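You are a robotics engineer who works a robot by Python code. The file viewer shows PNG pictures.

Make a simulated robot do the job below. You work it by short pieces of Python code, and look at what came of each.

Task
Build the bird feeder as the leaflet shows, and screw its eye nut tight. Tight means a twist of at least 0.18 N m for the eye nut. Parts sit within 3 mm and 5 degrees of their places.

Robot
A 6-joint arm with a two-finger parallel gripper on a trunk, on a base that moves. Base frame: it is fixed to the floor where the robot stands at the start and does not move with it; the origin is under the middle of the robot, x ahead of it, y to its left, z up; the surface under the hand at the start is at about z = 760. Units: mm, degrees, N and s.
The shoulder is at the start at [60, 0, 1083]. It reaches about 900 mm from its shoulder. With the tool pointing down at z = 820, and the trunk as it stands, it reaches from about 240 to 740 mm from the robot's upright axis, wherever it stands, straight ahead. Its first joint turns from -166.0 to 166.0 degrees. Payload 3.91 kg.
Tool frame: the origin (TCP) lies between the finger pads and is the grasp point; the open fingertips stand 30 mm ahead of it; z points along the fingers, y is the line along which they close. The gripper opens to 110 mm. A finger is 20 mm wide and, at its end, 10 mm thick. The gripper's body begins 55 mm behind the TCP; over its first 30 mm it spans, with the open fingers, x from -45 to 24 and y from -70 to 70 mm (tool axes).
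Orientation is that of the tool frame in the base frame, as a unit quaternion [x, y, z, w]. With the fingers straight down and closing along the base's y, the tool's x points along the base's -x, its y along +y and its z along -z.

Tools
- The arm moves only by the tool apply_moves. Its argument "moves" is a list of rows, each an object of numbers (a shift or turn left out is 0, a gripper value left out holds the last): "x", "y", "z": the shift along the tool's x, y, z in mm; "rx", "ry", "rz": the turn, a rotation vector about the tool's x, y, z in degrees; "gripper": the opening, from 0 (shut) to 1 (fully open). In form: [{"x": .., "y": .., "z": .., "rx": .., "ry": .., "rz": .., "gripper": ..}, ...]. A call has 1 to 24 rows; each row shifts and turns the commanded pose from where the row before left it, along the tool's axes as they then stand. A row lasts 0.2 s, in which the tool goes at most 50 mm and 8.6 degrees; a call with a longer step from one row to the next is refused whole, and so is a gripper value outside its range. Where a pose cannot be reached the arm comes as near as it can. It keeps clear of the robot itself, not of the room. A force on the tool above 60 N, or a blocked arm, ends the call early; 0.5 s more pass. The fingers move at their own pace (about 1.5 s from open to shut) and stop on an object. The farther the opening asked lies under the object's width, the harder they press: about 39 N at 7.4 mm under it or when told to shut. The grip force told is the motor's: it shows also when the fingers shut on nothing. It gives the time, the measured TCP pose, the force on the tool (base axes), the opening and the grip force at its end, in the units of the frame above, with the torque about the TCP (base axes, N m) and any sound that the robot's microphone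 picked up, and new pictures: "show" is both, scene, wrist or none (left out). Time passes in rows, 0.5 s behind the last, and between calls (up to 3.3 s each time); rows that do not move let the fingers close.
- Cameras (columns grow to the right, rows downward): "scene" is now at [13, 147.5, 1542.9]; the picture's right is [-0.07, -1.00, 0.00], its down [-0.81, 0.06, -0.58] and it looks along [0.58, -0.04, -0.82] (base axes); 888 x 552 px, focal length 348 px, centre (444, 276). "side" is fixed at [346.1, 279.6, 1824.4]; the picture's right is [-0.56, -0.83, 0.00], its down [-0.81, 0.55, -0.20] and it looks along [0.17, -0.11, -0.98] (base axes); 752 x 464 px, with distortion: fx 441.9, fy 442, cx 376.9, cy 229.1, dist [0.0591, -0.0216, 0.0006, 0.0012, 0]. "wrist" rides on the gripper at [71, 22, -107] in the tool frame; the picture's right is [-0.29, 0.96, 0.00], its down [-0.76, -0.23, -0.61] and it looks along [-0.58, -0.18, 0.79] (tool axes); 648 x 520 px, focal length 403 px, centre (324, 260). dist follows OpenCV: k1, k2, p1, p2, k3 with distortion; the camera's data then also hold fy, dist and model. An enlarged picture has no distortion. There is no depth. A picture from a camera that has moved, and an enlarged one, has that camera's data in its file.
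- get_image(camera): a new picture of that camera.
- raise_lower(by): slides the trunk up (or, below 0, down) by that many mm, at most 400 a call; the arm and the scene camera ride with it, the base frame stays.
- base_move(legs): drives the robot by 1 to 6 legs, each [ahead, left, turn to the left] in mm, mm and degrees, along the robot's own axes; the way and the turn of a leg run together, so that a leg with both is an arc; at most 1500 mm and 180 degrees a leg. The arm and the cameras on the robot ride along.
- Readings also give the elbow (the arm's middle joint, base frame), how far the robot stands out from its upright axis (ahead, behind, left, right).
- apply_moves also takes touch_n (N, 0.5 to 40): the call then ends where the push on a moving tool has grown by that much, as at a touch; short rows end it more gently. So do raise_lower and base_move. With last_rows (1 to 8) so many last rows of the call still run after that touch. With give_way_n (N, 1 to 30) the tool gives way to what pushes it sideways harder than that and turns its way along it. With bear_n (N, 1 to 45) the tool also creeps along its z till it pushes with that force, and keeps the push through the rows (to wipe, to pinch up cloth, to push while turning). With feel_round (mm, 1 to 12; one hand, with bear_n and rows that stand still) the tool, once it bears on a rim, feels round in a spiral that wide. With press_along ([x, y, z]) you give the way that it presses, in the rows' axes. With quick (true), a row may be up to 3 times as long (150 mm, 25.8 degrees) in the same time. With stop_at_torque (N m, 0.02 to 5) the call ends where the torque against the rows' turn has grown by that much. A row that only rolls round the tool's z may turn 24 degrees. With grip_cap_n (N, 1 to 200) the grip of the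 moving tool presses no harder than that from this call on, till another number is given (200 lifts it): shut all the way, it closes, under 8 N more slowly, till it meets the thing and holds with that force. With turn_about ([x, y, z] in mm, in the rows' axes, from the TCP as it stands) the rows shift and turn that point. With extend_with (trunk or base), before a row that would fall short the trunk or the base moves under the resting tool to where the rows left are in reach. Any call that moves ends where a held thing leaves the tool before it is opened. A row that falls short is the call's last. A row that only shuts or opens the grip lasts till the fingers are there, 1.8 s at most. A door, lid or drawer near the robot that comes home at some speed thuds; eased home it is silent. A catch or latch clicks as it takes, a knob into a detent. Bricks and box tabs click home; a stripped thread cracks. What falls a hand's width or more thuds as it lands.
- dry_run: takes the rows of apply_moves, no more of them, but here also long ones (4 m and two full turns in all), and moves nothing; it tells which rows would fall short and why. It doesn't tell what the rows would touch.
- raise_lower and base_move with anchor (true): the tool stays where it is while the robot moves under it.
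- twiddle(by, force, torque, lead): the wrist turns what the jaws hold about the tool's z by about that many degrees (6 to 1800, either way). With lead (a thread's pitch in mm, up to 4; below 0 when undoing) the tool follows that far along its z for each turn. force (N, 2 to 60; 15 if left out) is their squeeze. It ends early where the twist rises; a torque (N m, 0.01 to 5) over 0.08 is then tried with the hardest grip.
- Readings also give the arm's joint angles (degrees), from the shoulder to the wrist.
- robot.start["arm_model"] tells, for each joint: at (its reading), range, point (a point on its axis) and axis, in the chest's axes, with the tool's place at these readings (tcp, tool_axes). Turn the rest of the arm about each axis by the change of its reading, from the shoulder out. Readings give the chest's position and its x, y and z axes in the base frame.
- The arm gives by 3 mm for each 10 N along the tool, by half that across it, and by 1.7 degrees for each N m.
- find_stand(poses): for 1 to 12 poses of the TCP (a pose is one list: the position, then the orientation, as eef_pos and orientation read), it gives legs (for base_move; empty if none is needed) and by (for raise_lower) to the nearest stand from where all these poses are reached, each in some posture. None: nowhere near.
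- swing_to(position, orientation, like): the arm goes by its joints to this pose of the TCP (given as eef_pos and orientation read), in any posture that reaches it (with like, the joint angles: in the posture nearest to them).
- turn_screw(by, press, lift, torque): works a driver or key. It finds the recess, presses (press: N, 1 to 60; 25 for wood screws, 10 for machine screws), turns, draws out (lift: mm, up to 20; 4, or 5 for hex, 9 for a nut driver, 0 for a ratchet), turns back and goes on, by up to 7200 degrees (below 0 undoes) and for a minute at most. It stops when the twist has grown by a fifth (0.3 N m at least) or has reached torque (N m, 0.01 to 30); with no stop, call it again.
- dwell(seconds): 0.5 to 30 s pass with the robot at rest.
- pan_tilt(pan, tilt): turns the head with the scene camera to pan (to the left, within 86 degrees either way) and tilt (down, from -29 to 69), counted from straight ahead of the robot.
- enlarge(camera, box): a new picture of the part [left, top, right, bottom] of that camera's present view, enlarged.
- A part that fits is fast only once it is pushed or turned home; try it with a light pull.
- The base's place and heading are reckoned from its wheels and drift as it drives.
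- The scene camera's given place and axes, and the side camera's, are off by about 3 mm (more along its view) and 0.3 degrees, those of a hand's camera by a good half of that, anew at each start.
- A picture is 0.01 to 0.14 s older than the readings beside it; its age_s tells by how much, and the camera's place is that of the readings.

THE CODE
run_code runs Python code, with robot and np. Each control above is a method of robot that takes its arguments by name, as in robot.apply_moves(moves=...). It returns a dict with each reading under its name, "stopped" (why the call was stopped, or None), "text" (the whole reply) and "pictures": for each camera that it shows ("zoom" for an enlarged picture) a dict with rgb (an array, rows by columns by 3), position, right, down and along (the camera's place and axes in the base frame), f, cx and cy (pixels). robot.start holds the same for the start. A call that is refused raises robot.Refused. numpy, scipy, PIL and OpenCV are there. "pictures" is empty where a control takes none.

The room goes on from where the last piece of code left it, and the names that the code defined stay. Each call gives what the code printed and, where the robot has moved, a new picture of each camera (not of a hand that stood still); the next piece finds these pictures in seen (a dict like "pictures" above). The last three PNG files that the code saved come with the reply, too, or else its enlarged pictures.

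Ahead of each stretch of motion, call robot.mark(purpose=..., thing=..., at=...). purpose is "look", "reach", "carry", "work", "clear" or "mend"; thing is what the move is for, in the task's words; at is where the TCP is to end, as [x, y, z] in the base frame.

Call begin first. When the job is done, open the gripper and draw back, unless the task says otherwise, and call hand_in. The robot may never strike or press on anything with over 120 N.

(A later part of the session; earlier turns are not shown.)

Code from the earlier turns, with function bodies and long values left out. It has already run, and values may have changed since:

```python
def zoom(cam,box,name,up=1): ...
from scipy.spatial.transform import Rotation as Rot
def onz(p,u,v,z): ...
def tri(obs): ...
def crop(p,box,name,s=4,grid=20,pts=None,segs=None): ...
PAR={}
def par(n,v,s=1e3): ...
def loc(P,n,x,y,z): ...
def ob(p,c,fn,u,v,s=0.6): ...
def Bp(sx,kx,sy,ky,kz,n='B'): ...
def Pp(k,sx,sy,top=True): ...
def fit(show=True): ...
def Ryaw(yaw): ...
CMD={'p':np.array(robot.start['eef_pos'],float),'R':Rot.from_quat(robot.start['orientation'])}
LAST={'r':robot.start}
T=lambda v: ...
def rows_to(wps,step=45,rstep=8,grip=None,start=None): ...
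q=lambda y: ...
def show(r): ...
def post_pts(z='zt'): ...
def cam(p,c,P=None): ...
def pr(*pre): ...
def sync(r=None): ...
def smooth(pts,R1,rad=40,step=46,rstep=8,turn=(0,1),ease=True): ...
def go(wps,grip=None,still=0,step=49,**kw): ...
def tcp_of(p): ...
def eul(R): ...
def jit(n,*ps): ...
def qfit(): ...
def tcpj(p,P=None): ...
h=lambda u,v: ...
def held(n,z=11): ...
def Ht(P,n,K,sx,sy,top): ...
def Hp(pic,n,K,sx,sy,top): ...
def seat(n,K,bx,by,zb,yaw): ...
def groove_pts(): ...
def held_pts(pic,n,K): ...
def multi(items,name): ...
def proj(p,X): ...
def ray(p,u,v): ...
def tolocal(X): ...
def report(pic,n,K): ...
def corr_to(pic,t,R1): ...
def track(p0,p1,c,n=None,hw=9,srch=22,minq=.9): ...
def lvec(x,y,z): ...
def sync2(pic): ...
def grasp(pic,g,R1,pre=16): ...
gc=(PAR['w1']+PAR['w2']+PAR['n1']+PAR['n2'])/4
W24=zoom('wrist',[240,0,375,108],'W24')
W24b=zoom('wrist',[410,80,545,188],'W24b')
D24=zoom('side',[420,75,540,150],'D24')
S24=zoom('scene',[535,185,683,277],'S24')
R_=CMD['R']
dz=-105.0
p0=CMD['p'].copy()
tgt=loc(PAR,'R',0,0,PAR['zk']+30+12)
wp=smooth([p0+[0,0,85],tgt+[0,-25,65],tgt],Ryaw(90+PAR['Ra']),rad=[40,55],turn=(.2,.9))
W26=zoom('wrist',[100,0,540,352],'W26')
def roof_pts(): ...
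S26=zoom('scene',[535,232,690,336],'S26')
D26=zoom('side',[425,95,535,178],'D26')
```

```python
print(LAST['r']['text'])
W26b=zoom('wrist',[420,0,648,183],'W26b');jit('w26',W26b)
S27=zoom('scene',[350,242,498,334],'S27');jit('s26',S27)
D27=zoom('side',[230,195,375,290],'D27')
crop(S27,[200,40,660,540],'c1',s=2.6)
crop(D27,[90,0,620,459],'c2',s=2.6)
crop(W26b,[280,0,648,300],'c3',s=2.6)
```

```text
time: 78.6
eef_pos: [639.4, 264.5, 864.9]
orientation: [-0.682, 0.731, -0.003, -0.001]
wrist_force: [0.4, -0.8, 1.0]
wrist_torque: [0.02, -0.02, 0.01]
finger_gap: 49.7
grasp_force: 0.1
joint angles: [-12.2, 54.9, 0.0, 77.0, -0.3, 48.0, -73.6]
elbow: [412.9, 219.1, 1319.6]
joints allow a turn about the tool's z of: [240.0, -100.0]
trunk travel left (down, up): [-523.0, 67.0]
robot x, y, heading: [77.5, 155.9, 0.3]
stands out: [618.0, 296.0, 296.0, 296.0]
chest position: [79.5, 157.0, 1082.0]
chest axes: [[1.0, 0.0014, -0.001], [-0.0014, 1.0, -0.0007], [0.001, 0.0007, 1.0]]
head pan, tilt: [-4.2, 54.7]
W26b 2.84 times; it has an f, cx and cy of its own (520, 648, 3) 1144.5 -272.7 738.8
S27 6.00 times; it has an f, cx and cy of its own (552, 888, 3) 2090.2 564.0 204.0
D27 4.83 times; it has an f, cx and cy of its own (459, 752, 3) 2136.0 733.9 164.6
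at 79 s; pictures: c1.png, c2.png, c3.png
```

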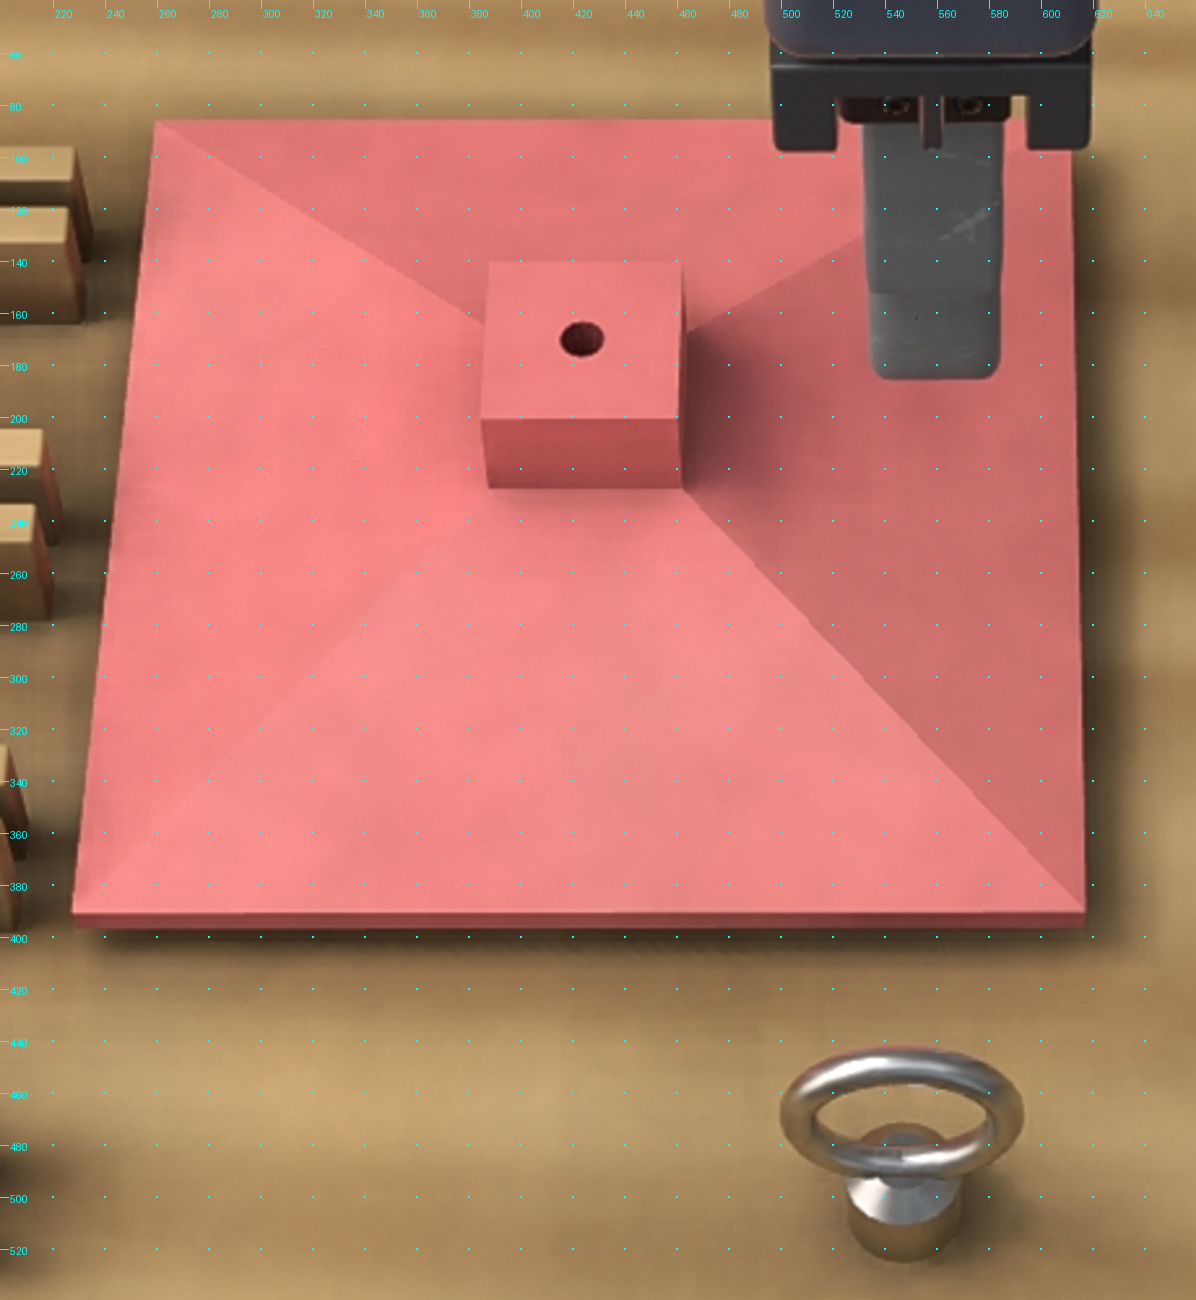

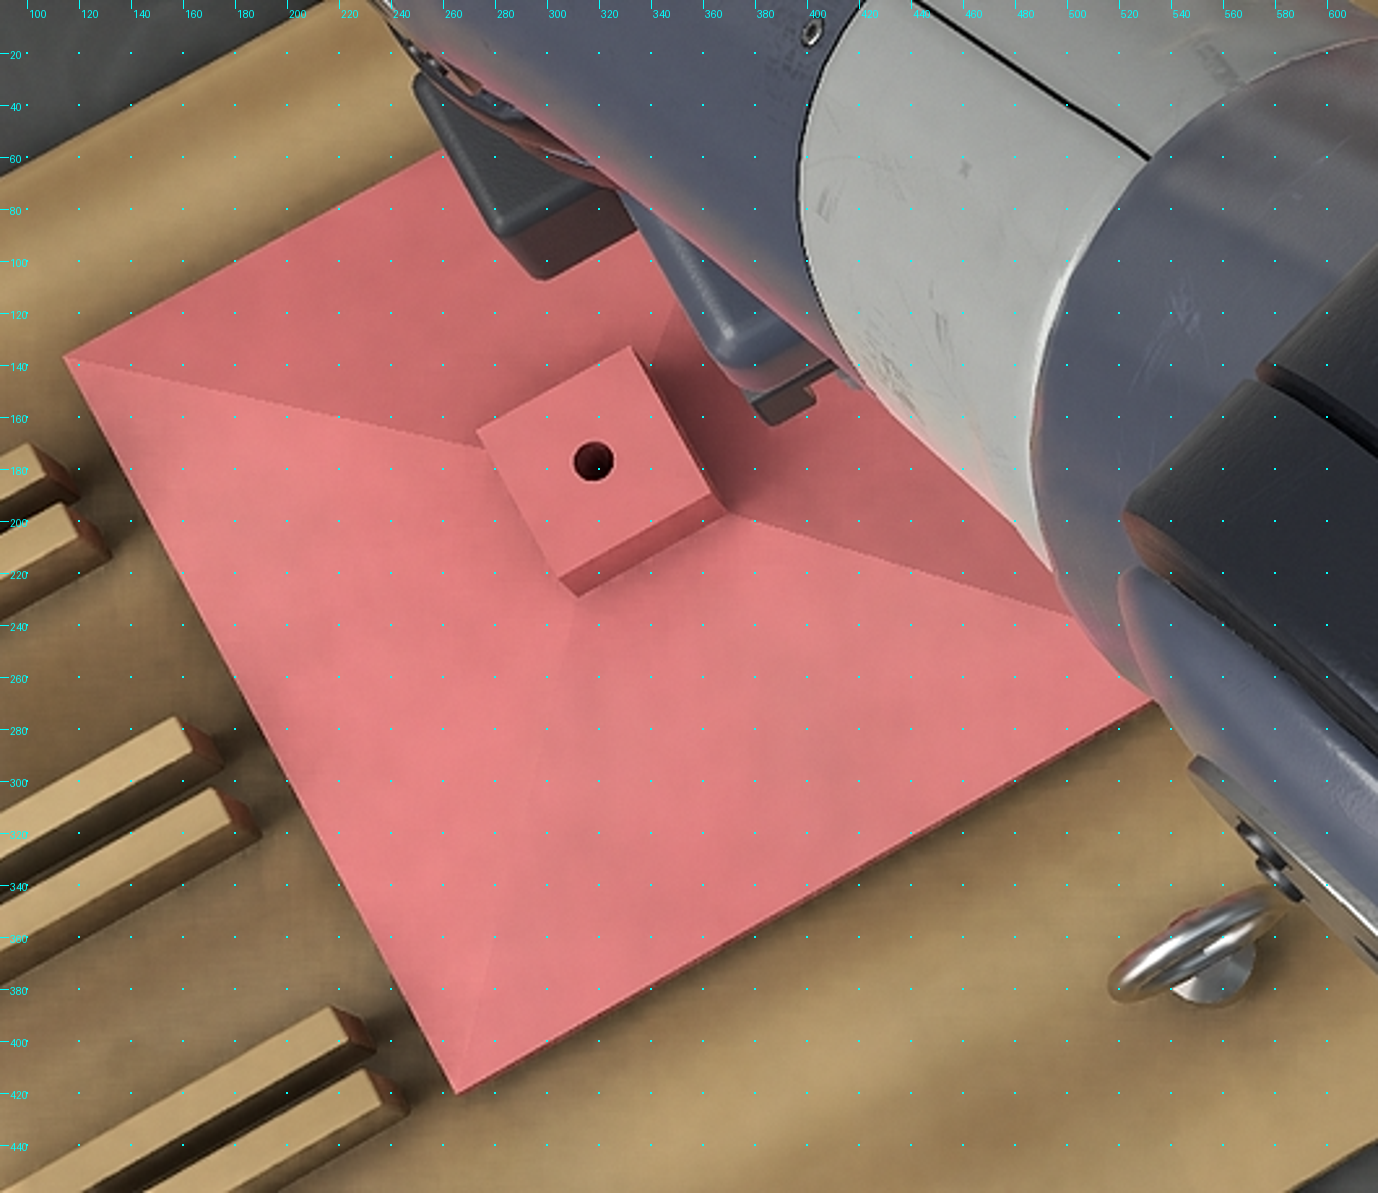

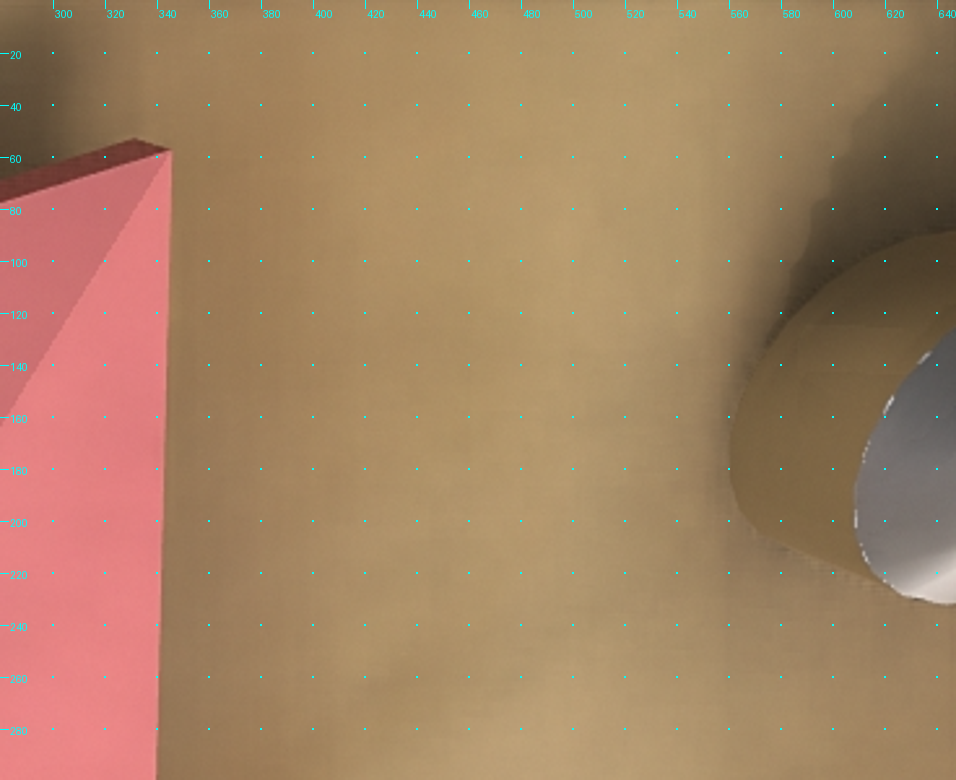

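```python
par('Qx',620);par('Qy',325);par('Qa',-4)
Q=lambda *a:Bp(*a,n='Q')
for a,u in [((1,'rw',1,'rw','ze'),(259.3,86)),((-1,'rw',1,'rw','ze'),(227.3,390.5)),((-1,'rw',-1,'rw','ze'),(617.3,390)),((1,'kw',1,'kw','zk'),(387.7,140)),((1,'kw',-1,'kw','zk'),(461.7,140)),((-1,'kw',-1,'kw','zk'),(460.5,200.3)),((-1,'kw',1,'kw','zk'),(384.5,200.3)),((0,0,0,0,'zk'),(423.5,170))]: ob(S27,'scene',Q(*a),*u)
for a,u in [((1,'rw',1,'rw','ze'),(113.5,136.3)),((-1,'rw',1,'rw','ze'),(265,420)),((1,'kw',1,'kw','zk'),(272.7,165)),((1,'kw',-1,'kw','zk'),(332.3,132.3)),((-1,'kw',-1,'kw','zk'),(363.3,188.7)),((-1,'kw',1,'kw','zk'),(303.7,222)),((0,0,0,0,'zk'),(318,177))]: ob(D27,'side',Q(*a),*u)
for a,u in [((1,'rw',-1,'rw','ze'),(127,191.7)),((1,'kw',-1,'kw','zk'),(376.3,382.7)),((1,'kw',-1,'kw','zkb'),(373.3,347.7)),((0,0,0,0,'zk'),(435.7,409.5))]: ob(W26,'wrist',Q(*a),*u)
ob(W26b,'wrist',Q(-1,'rw',-1,'rw','ze'),345.7,56.7)
par('zeb',773);ob(W26b,'wrist',Q(-1,'rw',-1,'rw','zeb'),331.5,52.3);ob(S27,'scene',Q(-1,'rw',-1,'rw','zeb'),617,396.3)
qfit();pr('Q','R','ze','zk','z0','kw');a,b=tcpj(W26);print(a,eul(b),a-CMD['p'])
tgt=loc(PAR,'Q',0,0,PAR['zk']+30+7)
robot.mark(purpose='mend',thing='roof',at=[float(tgt[0]),float(tgt[1]),836.])
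cp,_=corr_to(W26,tgt,Ryaw(90+PAR['Qa']))
r=go(smooth([cp],Ryaw(90+PAR['Qa']),step=25),still=1)
W28=zoom('wrist',[190,90,450,298],'W28');jit('w28',W28)
def roof_pts(n='Q'): return [Bp(sx,k,sy,k,z,n=n)(PAR) for sx in (1,-1) for sy in (1,-1) for k,z in (('rw','ze'),('kw','zk'),('kw','zkb'))]+[Bp(0,0,0,0,'zk',n=n)(PAR)]
crop(W28,[100,40,560,440],'c1',s=2.6,pts=proj(cam(W28,'wrist'),np.array(roof_pts())))
```

```text
['scene 9 rms px 0.21 max 0.44 4', 'side 7 rms px 0.19 max 0.48 3', 'wrist 4 rms px 0.19 max 0.36 3', 'wrist 2 rms px 0.11 max 0.15 0', '']
z0 767.65; Rx 638.73; Ry 265.36; Ra -3.98; kw 16.00; ze 777.70; zk 822.76; zkb 803.03; Qx 622.85; Qy 323.75; Qa -4.15; zeb 772.61
[638.45 264.7  864.74] [86.01 -0.08 -0.23] [-0.22 -0.7   0.02]
t 79.6 pos [622.0, 324.4, 856.9] yaw,ty,tx [86.11 -0.07 -0.41] F [-1.0, 0.2, -0.7] T [-0.03, 0.01, -0.01] gap 49.7 gf 0.0 stop None
    joint angles: [-19.2, 55.7, 0.0, 76.6, -0.5, 47.6, -66.4] | joints allow a turn about the tool's z of: [240.0, -100.0]
    rows 4 cmd [623.08 324.44 859.73] err [-1.08 -0.04 -2.83]
W28 2.49 times; it has an f, cx and cy of its own (520, 648, 3) 1003.9 334.0 424.5
at 80 s; pictures: scene, wrist, side, W28.png, c1.png
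```

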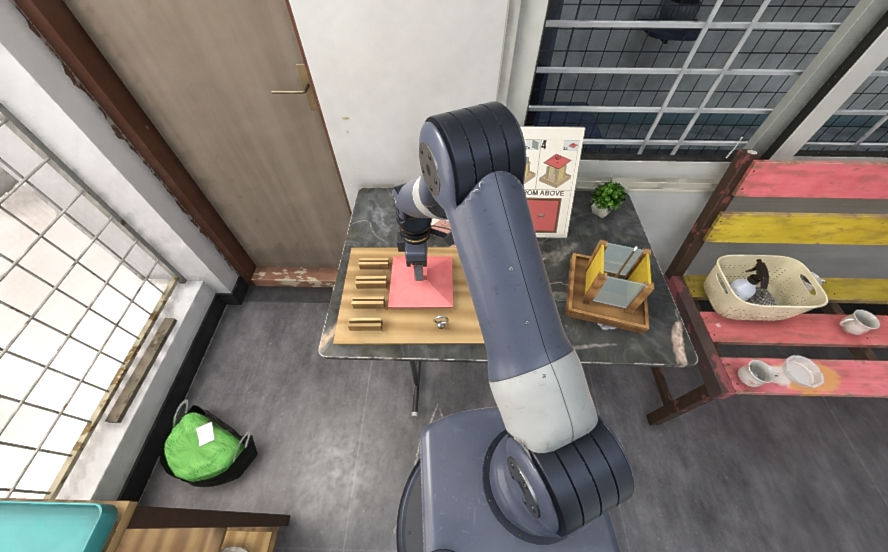

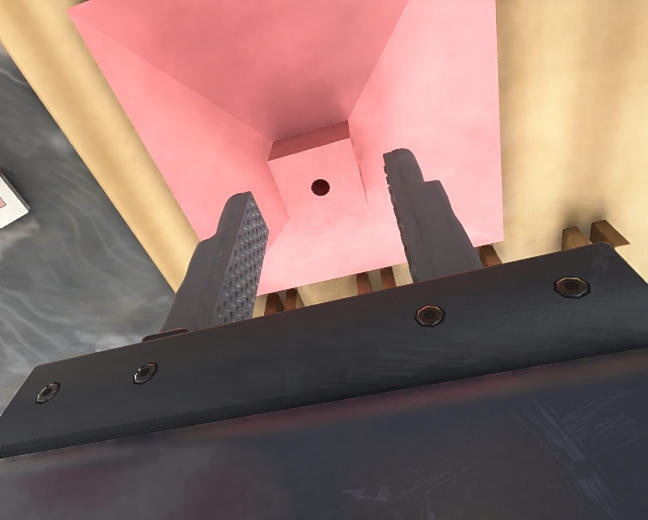

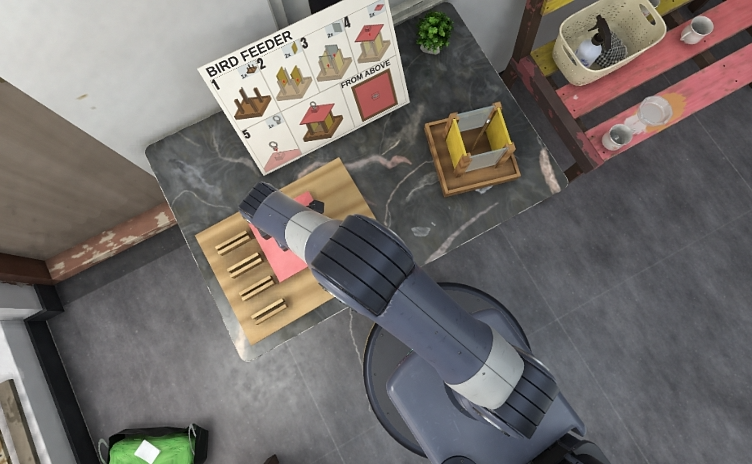

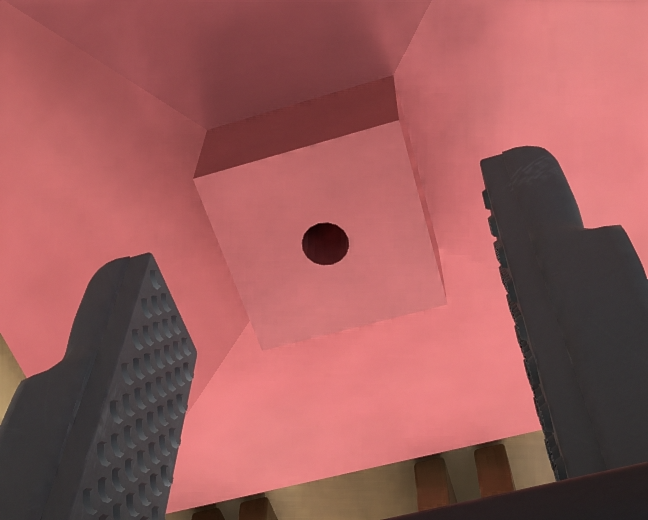

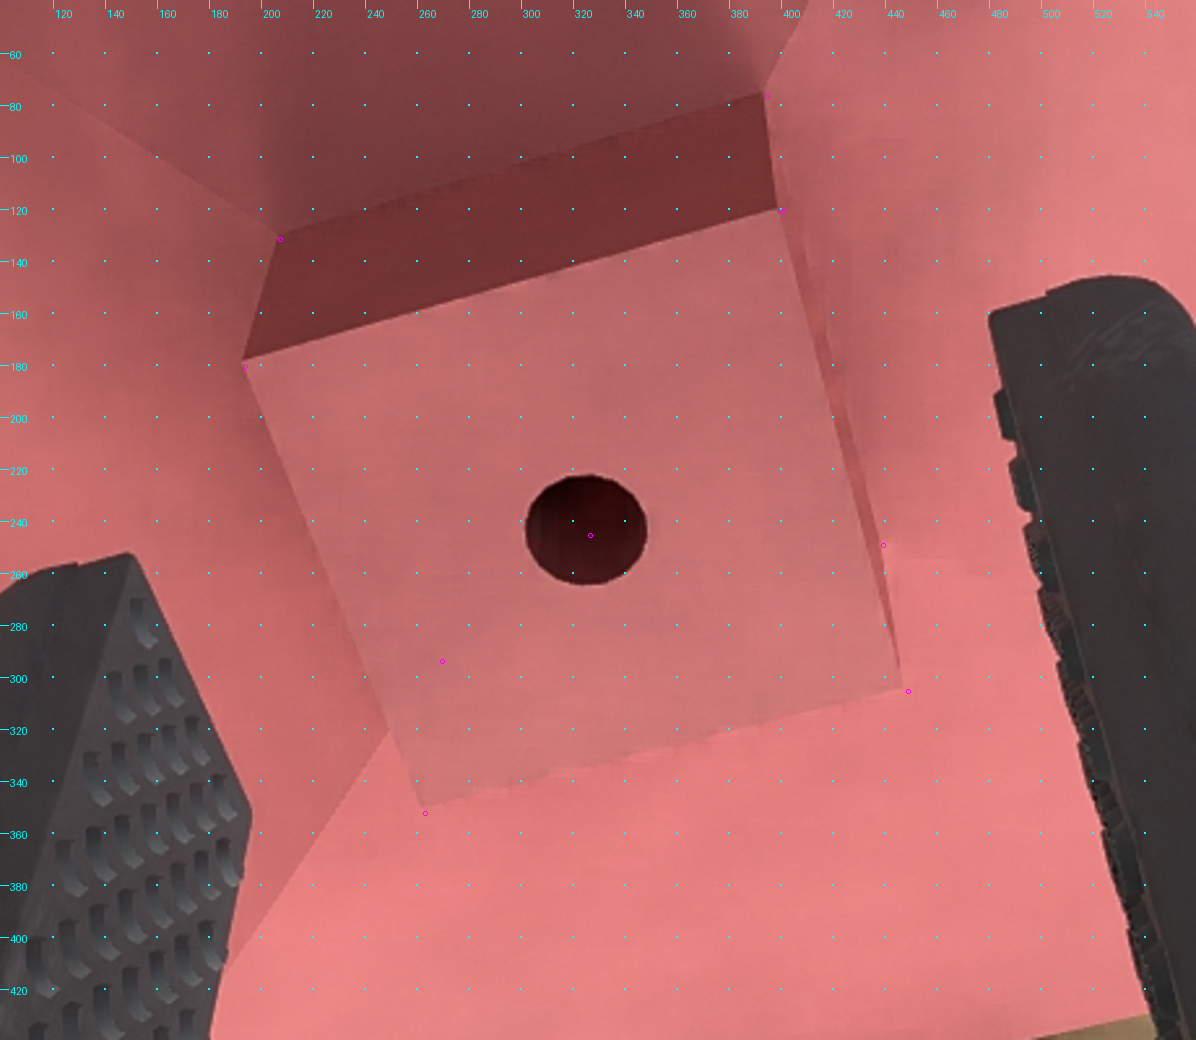

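```python
for a,u in [((1,'kw',-1,'kw','zk'),(192.5,178.3)),((-1,'kw',-1,'kw','zk'),(398.7,119.3)),((-1,'kw',1,'kw','zk'),(447,303.7)),((1,'kw',1,'kw','zk'),(261.7,350)),((1,'kw',-1,'kw','zkb'),(206,129.7)),((-1,'kw',-1,'kw','zkb'),(393,74.5))]: ob(W28,'wrist',Q(*a),*u)
qfit();a,b=tcpj(W28);print(a,eul(b),a-CMD['p'])
g=loc(PAR,'Q',0,0,PAR['zkb']+32.5)
robot.mark(purpose='reach',thing='roof',at=[float(v) for v in g])
grasp(W28,g,Ryaw(90+PAR['Qa']),pre=42)
W29=zoom('wrist',[190,90,450,298],'W29');W29b=robot.get_image(camera='wrist')['pictures']['wrist'];jit('w29',W29,W29b)
S29=zoom('scene',[350,242,498,334],'S29');jit('s29',S29)
crop(W29,[100,40,560,440],'c1',s=2.6,pts=proj(cam(W29,'wrist'),np.array(roof_pts())))
crop(W29b,[0,0,648,340],'c2',s=2.3,pts=proj(cam(W29b,'wrist'),np.array(roof_pts())))
crop(S29,[200,40,660,540],'c3',s=2.6,pts=proj(cam(S29,'scene'),np.array(roof_pts())))
```

```text
['side 7 rms px 0.19 max 0.47 3', 'wrist 4 rms px 0.2 max 0.33 3', 'wrist 2 rms px 0.12 max 0.15 0', 'wrist 6 rms px 0.14 max 0.24 0', '']
[622.84 325.19 858.5 ] [85.91  0.02 -0.34] [-0.23  0.74 -1.24]
t 81.5 pos [623.7, 321.9, 836.9] yaw,ty,tx [85.54  0.   -0.  ] F [-0.2, 0.2, 0.3] T [0.0, 0.01, -0.01] gap 31.2 gf 39.4 stop None
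    mean force: [-0.55, -0.23, 0.46] | joint angles: [-18.8, 58.3, 0.0, 76.3, 0.1, 45.3, -66.9] | joints allow a turn about the tool's z of: [240.0, -100.0]
[623.12 322.98 836.68]
W29 2.49 times; it has an f, cx and cy of its own (520, 648, 3) 1003.9 334.0 424.5
S29 6.00 times; it has an f, cx and cy of its own (552, 888, 3) 2090.2 564.0 204.0
at 82 s; pictures: scene, wrist, side, c1.png, c2.png, c3.png
```

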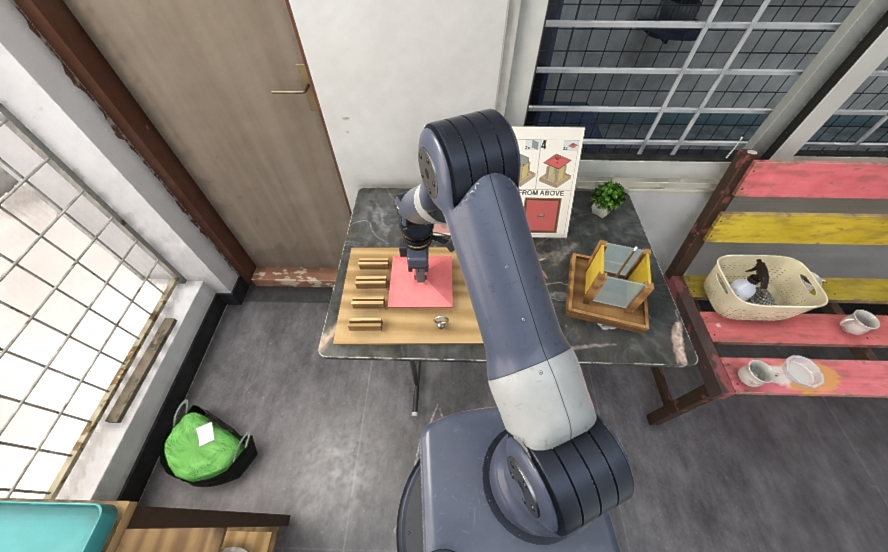

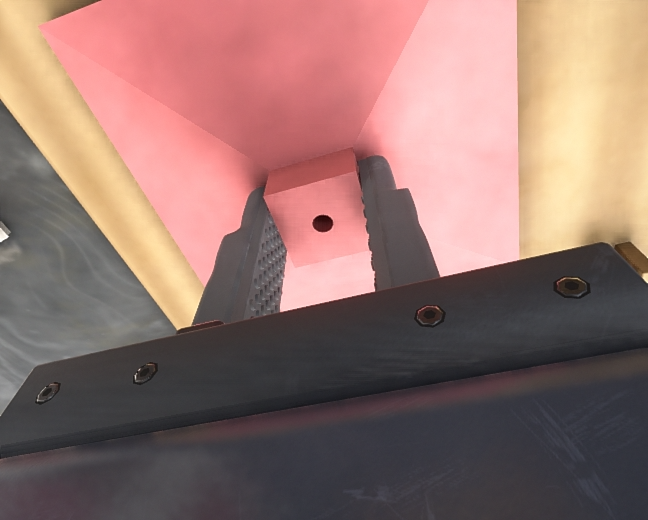

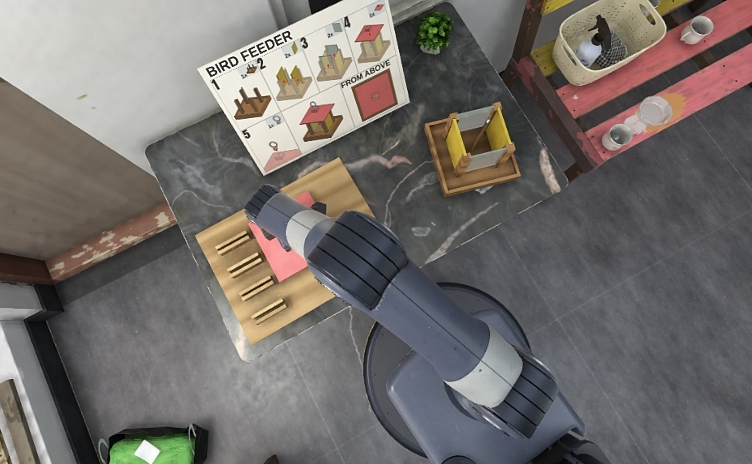

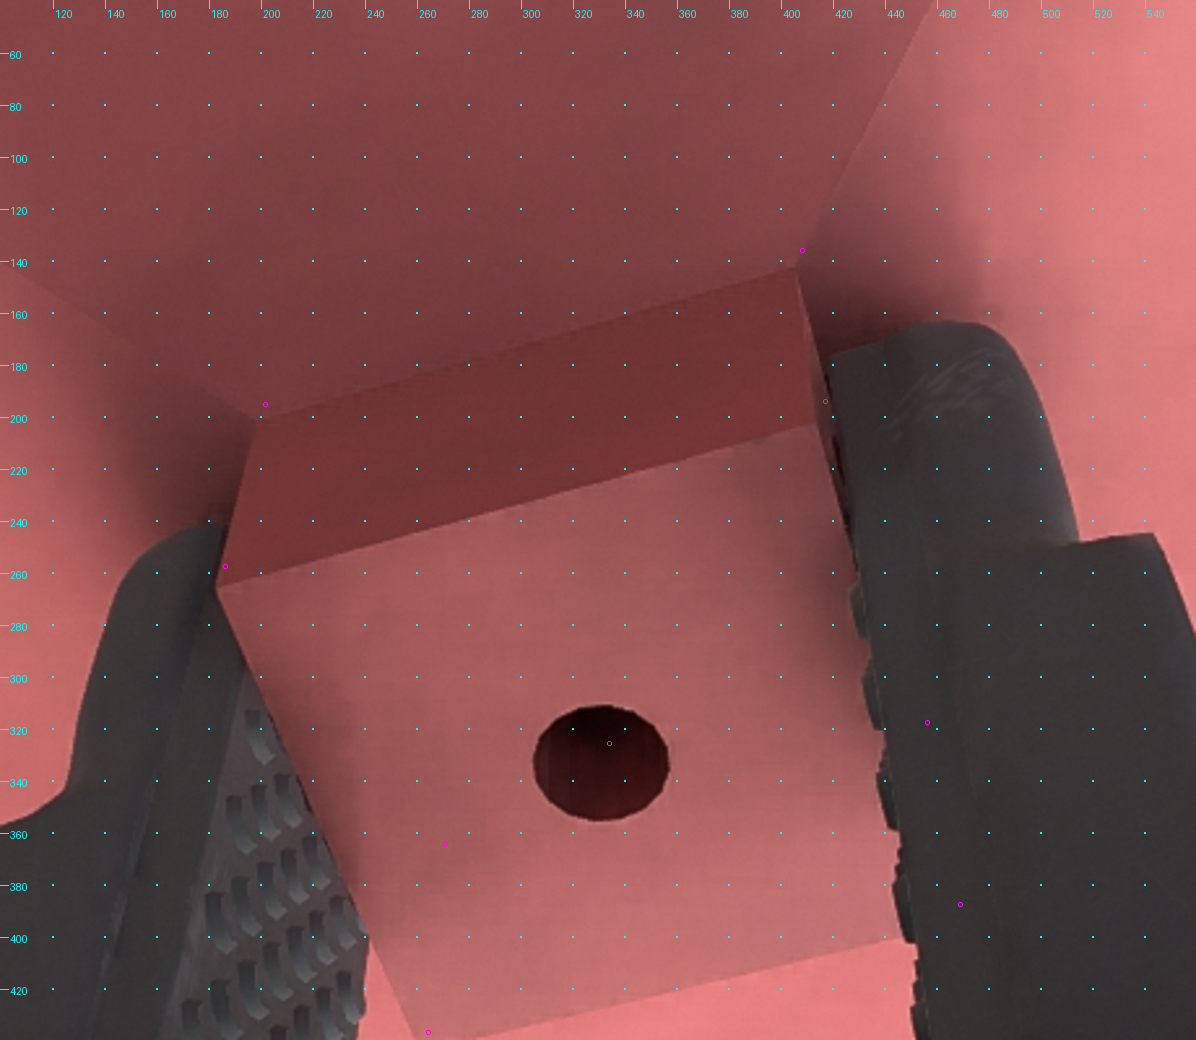

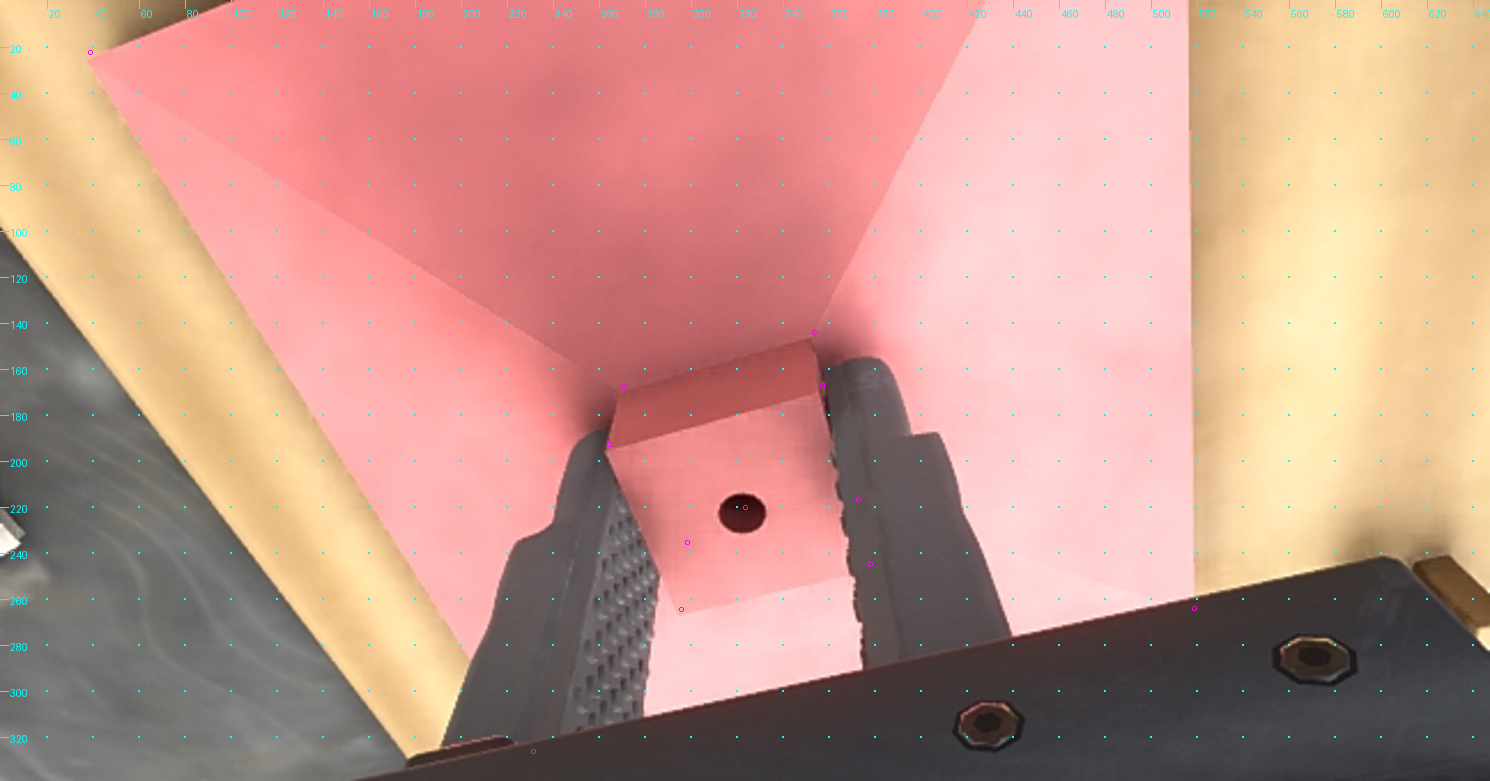

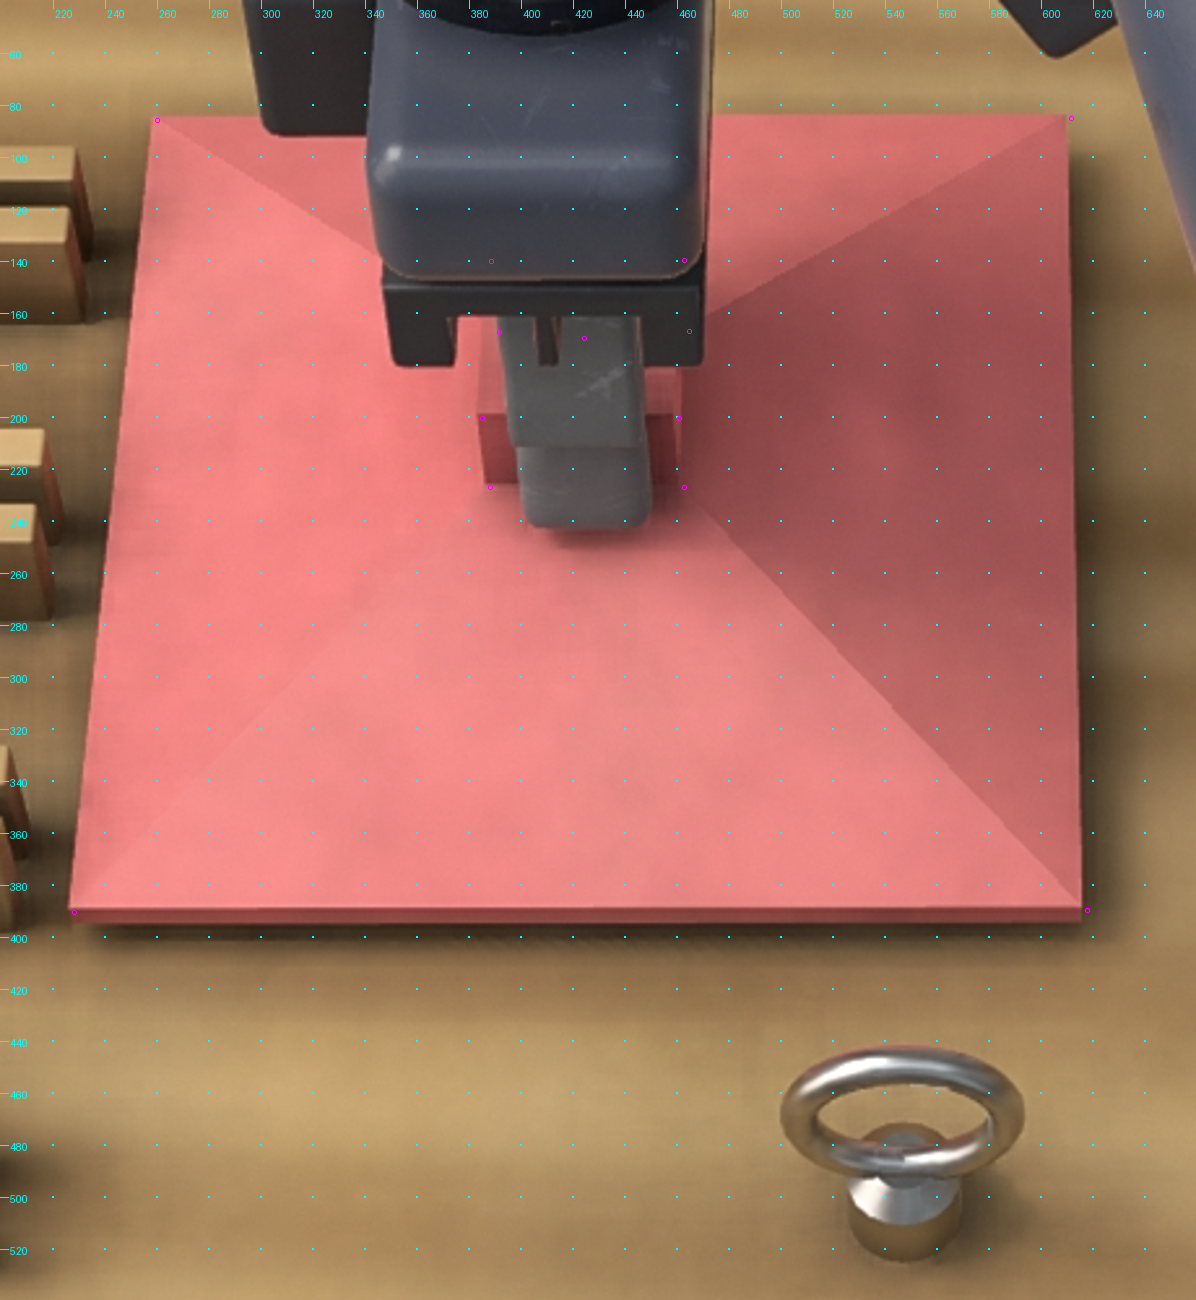

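```python
held('HR',14)
def RHm(P): return Rot.from_rotvec(np.radians([P['HRrx'],P['HRry'],P['HRrz']]))
def Rt(P,x,y,z): return RHm(P).apply([-y,-x,P['zk']-z])+[P['HRx'],P['HRy'],P['HRz']]
def RP(pic,sx,kx,sy,ky,kz):
    def f(P):
        a,R=tcpj(pic,P);return a+R.apply(Rt(P,sx*P[kx] if kx else 0,sy*P[ky] if ky else 0,P[kz]))
    return f
for a,u in [((1,'kw',-1,'kw','zk'),(182.3,265.3)),((-1,'kw',-1,'kw','zk'),(413.5,201.3)),((1,'kw',-1,'kw','zkb'),(198.5,202)),((-1,'kw',-1,'kw','zkb'),(405.3,142)),((0,0,0,0,'zk'),(330.8,333.3))]: ob(W29,'wrist',RP(W29,*a),*u)
ob(W29b,'wrist',RP(W29,1,'rw',-1,'rw','ze'),37.3,26)
for a,u in [((1,'rw',1,'rw','ze'),(257.7,84.3)),((-1,'rw',1,'rw','ze'),(226,388.7)),((-1,'rw',-1,'rw','ze'),(615.8,388)),((1,'rw',-1,'rw','ze'),(610,83.7))]: ob(S29,'scene',RP(W29,*a),*u)
qfit();pr('HR');a,b=tcpj(W29);print(a,eul(b),a-CMD['p'],RP(W29,0,0,0,0,'z0')(PAR))
def roofseat(zb):
    R=Ryaw(PAR['Ba']+90)*RHm(PAR).inv()
    return loc(PAR,'B',0,0,zb)-R.apply(Rt(PAR,0,0,PAR['z0'])),R
t,R1=roofseat(PAR['zrod']+5);print(t,eul(R1))
OFF=np.array([0,0,0.])
robot.mark(purpose='carry',thing='roof',at=[float(t[0]),float(t[1]),956.])
p0=CMD['p']
wp=smooth([p0+[0,0,150],t-OFF+[20,140,32],t-OFF+[0,0,32],t-OFF+[0,0,6]],R1,rad=[90,60,22],turn=(.2,.85),step=42)+[(t-OFF+[0,0,2],R1),(t-OFF,R1)]
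print([w[0].round(0).tolist() for w in wp])
r=go(wp,still=1)
W30=zoom('wrist',[190,90,450,298],'W30');W30b=robot.get_image(camera='wrist')['pictures']['wrist'];jit('w30',W30,W30b)
S30=zoom('scene',[535,205,683,297],'S30');jit('s30',S30)
D30=zoom('side',[410,70,570,205],'D30')
def rp(pic): return np.array([RP(pic,sx,k,sy,k,z)(PAR) for sx in (1,-1) for sy in (1,-1) for k,z in (('rw','ze'),('rw','zeb'),('kw','zk'),('kw','zkb'))]+[RP(pic,0,0,0,0,'zk')(PAR)]+[Bp(sx,'tr',sy,'tr','zr')(PAR) for sx in (1,-1) for sy in (1,-1)])
crop(W30,[100,40,560,440],'c1',s=2.6,pts=proj(cam(W30,'wrist'),rp(W30)))
crop(S30,[180,40,600,552],'c2',s=2.6,pts=proj(cam(S30,'scene'),rp(W30)))
crop(D30,[130,0,600,459],'c3',s=3,pts=proj(cam(D30,'side'),rp(W30)))
```

```text
['wrist 6 rms px 0.15 max 0.25 2', 'wrist 5 rms px 0.2 max 0.5 3', 'wrist 1 rms px 0.41 max 0.57 0', 'scene 4 rms px 0.15 max 0.34 3', '']
HRx -1.55; HRy 0.06; HRz 13.85; HRrx 0.05; HRry -0.08; HRrz -0.16
[623.51 322.65 837.48] [85.75  0.12  0.01] [ 0.39 -0.33  0.8 ] [623.47 324.29 768.55]
[ 555.74 -158.89 1026.23] [69.78  0.08 -0.06]
[[623.0, 323.0, 859.0], [623.0, 323.0, 900.0], [622.0, 317.0, 940.0], [619.0, 296.0, 974.0], [615.0, 263.0, 997.0], [609.0, 224.0, 1007.0], [604.0, 184.0, 1016.0], [598.0, 145.0, 1024.0], [593.0, 105.0, 1032.0], [588.0, 66.0, 1040.0], [582.0, 27.0, 1049.0], [576.0, -13.0, 1055.0], [571.0, -54.0, 1058.0], [565.0, -94.0, 1058.0], [559.0, -134.0, 1058.0], [556.0, -157.0, 1046.0], [556.0, -159.0, 1032.0], [556.0, -159.0, 1028.0], [556.0, -159.0, 1026.0]]
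t 86.4 pos [554.8, -157.3, 1026.2] yaw,ty,tx [69.54  0.12 -0.22] F [0.0, 0.5, -2.2] T [0.02, -0.01, 0.02] gap 31.2 gf 38.6 stop None
    joint angles: [36.9, 41.1, 0.0, 69.2, -0.3, 69.6, -106.4] | joints allow a turn about the tool's z of: [280.0, -60.0]
    rows 20 cmd [ 555.74 -158.89 1026.23] err [-0.94  1.59 -0.03]
W30 2.49 times; it has an f, cx and cy of its own (520, 648, 3) 1003.9 334.0 424.5
S30 6.00 times; it has an f, cx and cy of its own (552, 888, 3) 2090.2 -546.0 426.0
D30 3.42 times; it has an f, cx and cy of its own (459, 752, 3) 1512.1 -6.7 540.4
at 86 s; pictures: scene, wrist, side, c1.png, c2.png, c3.png
```

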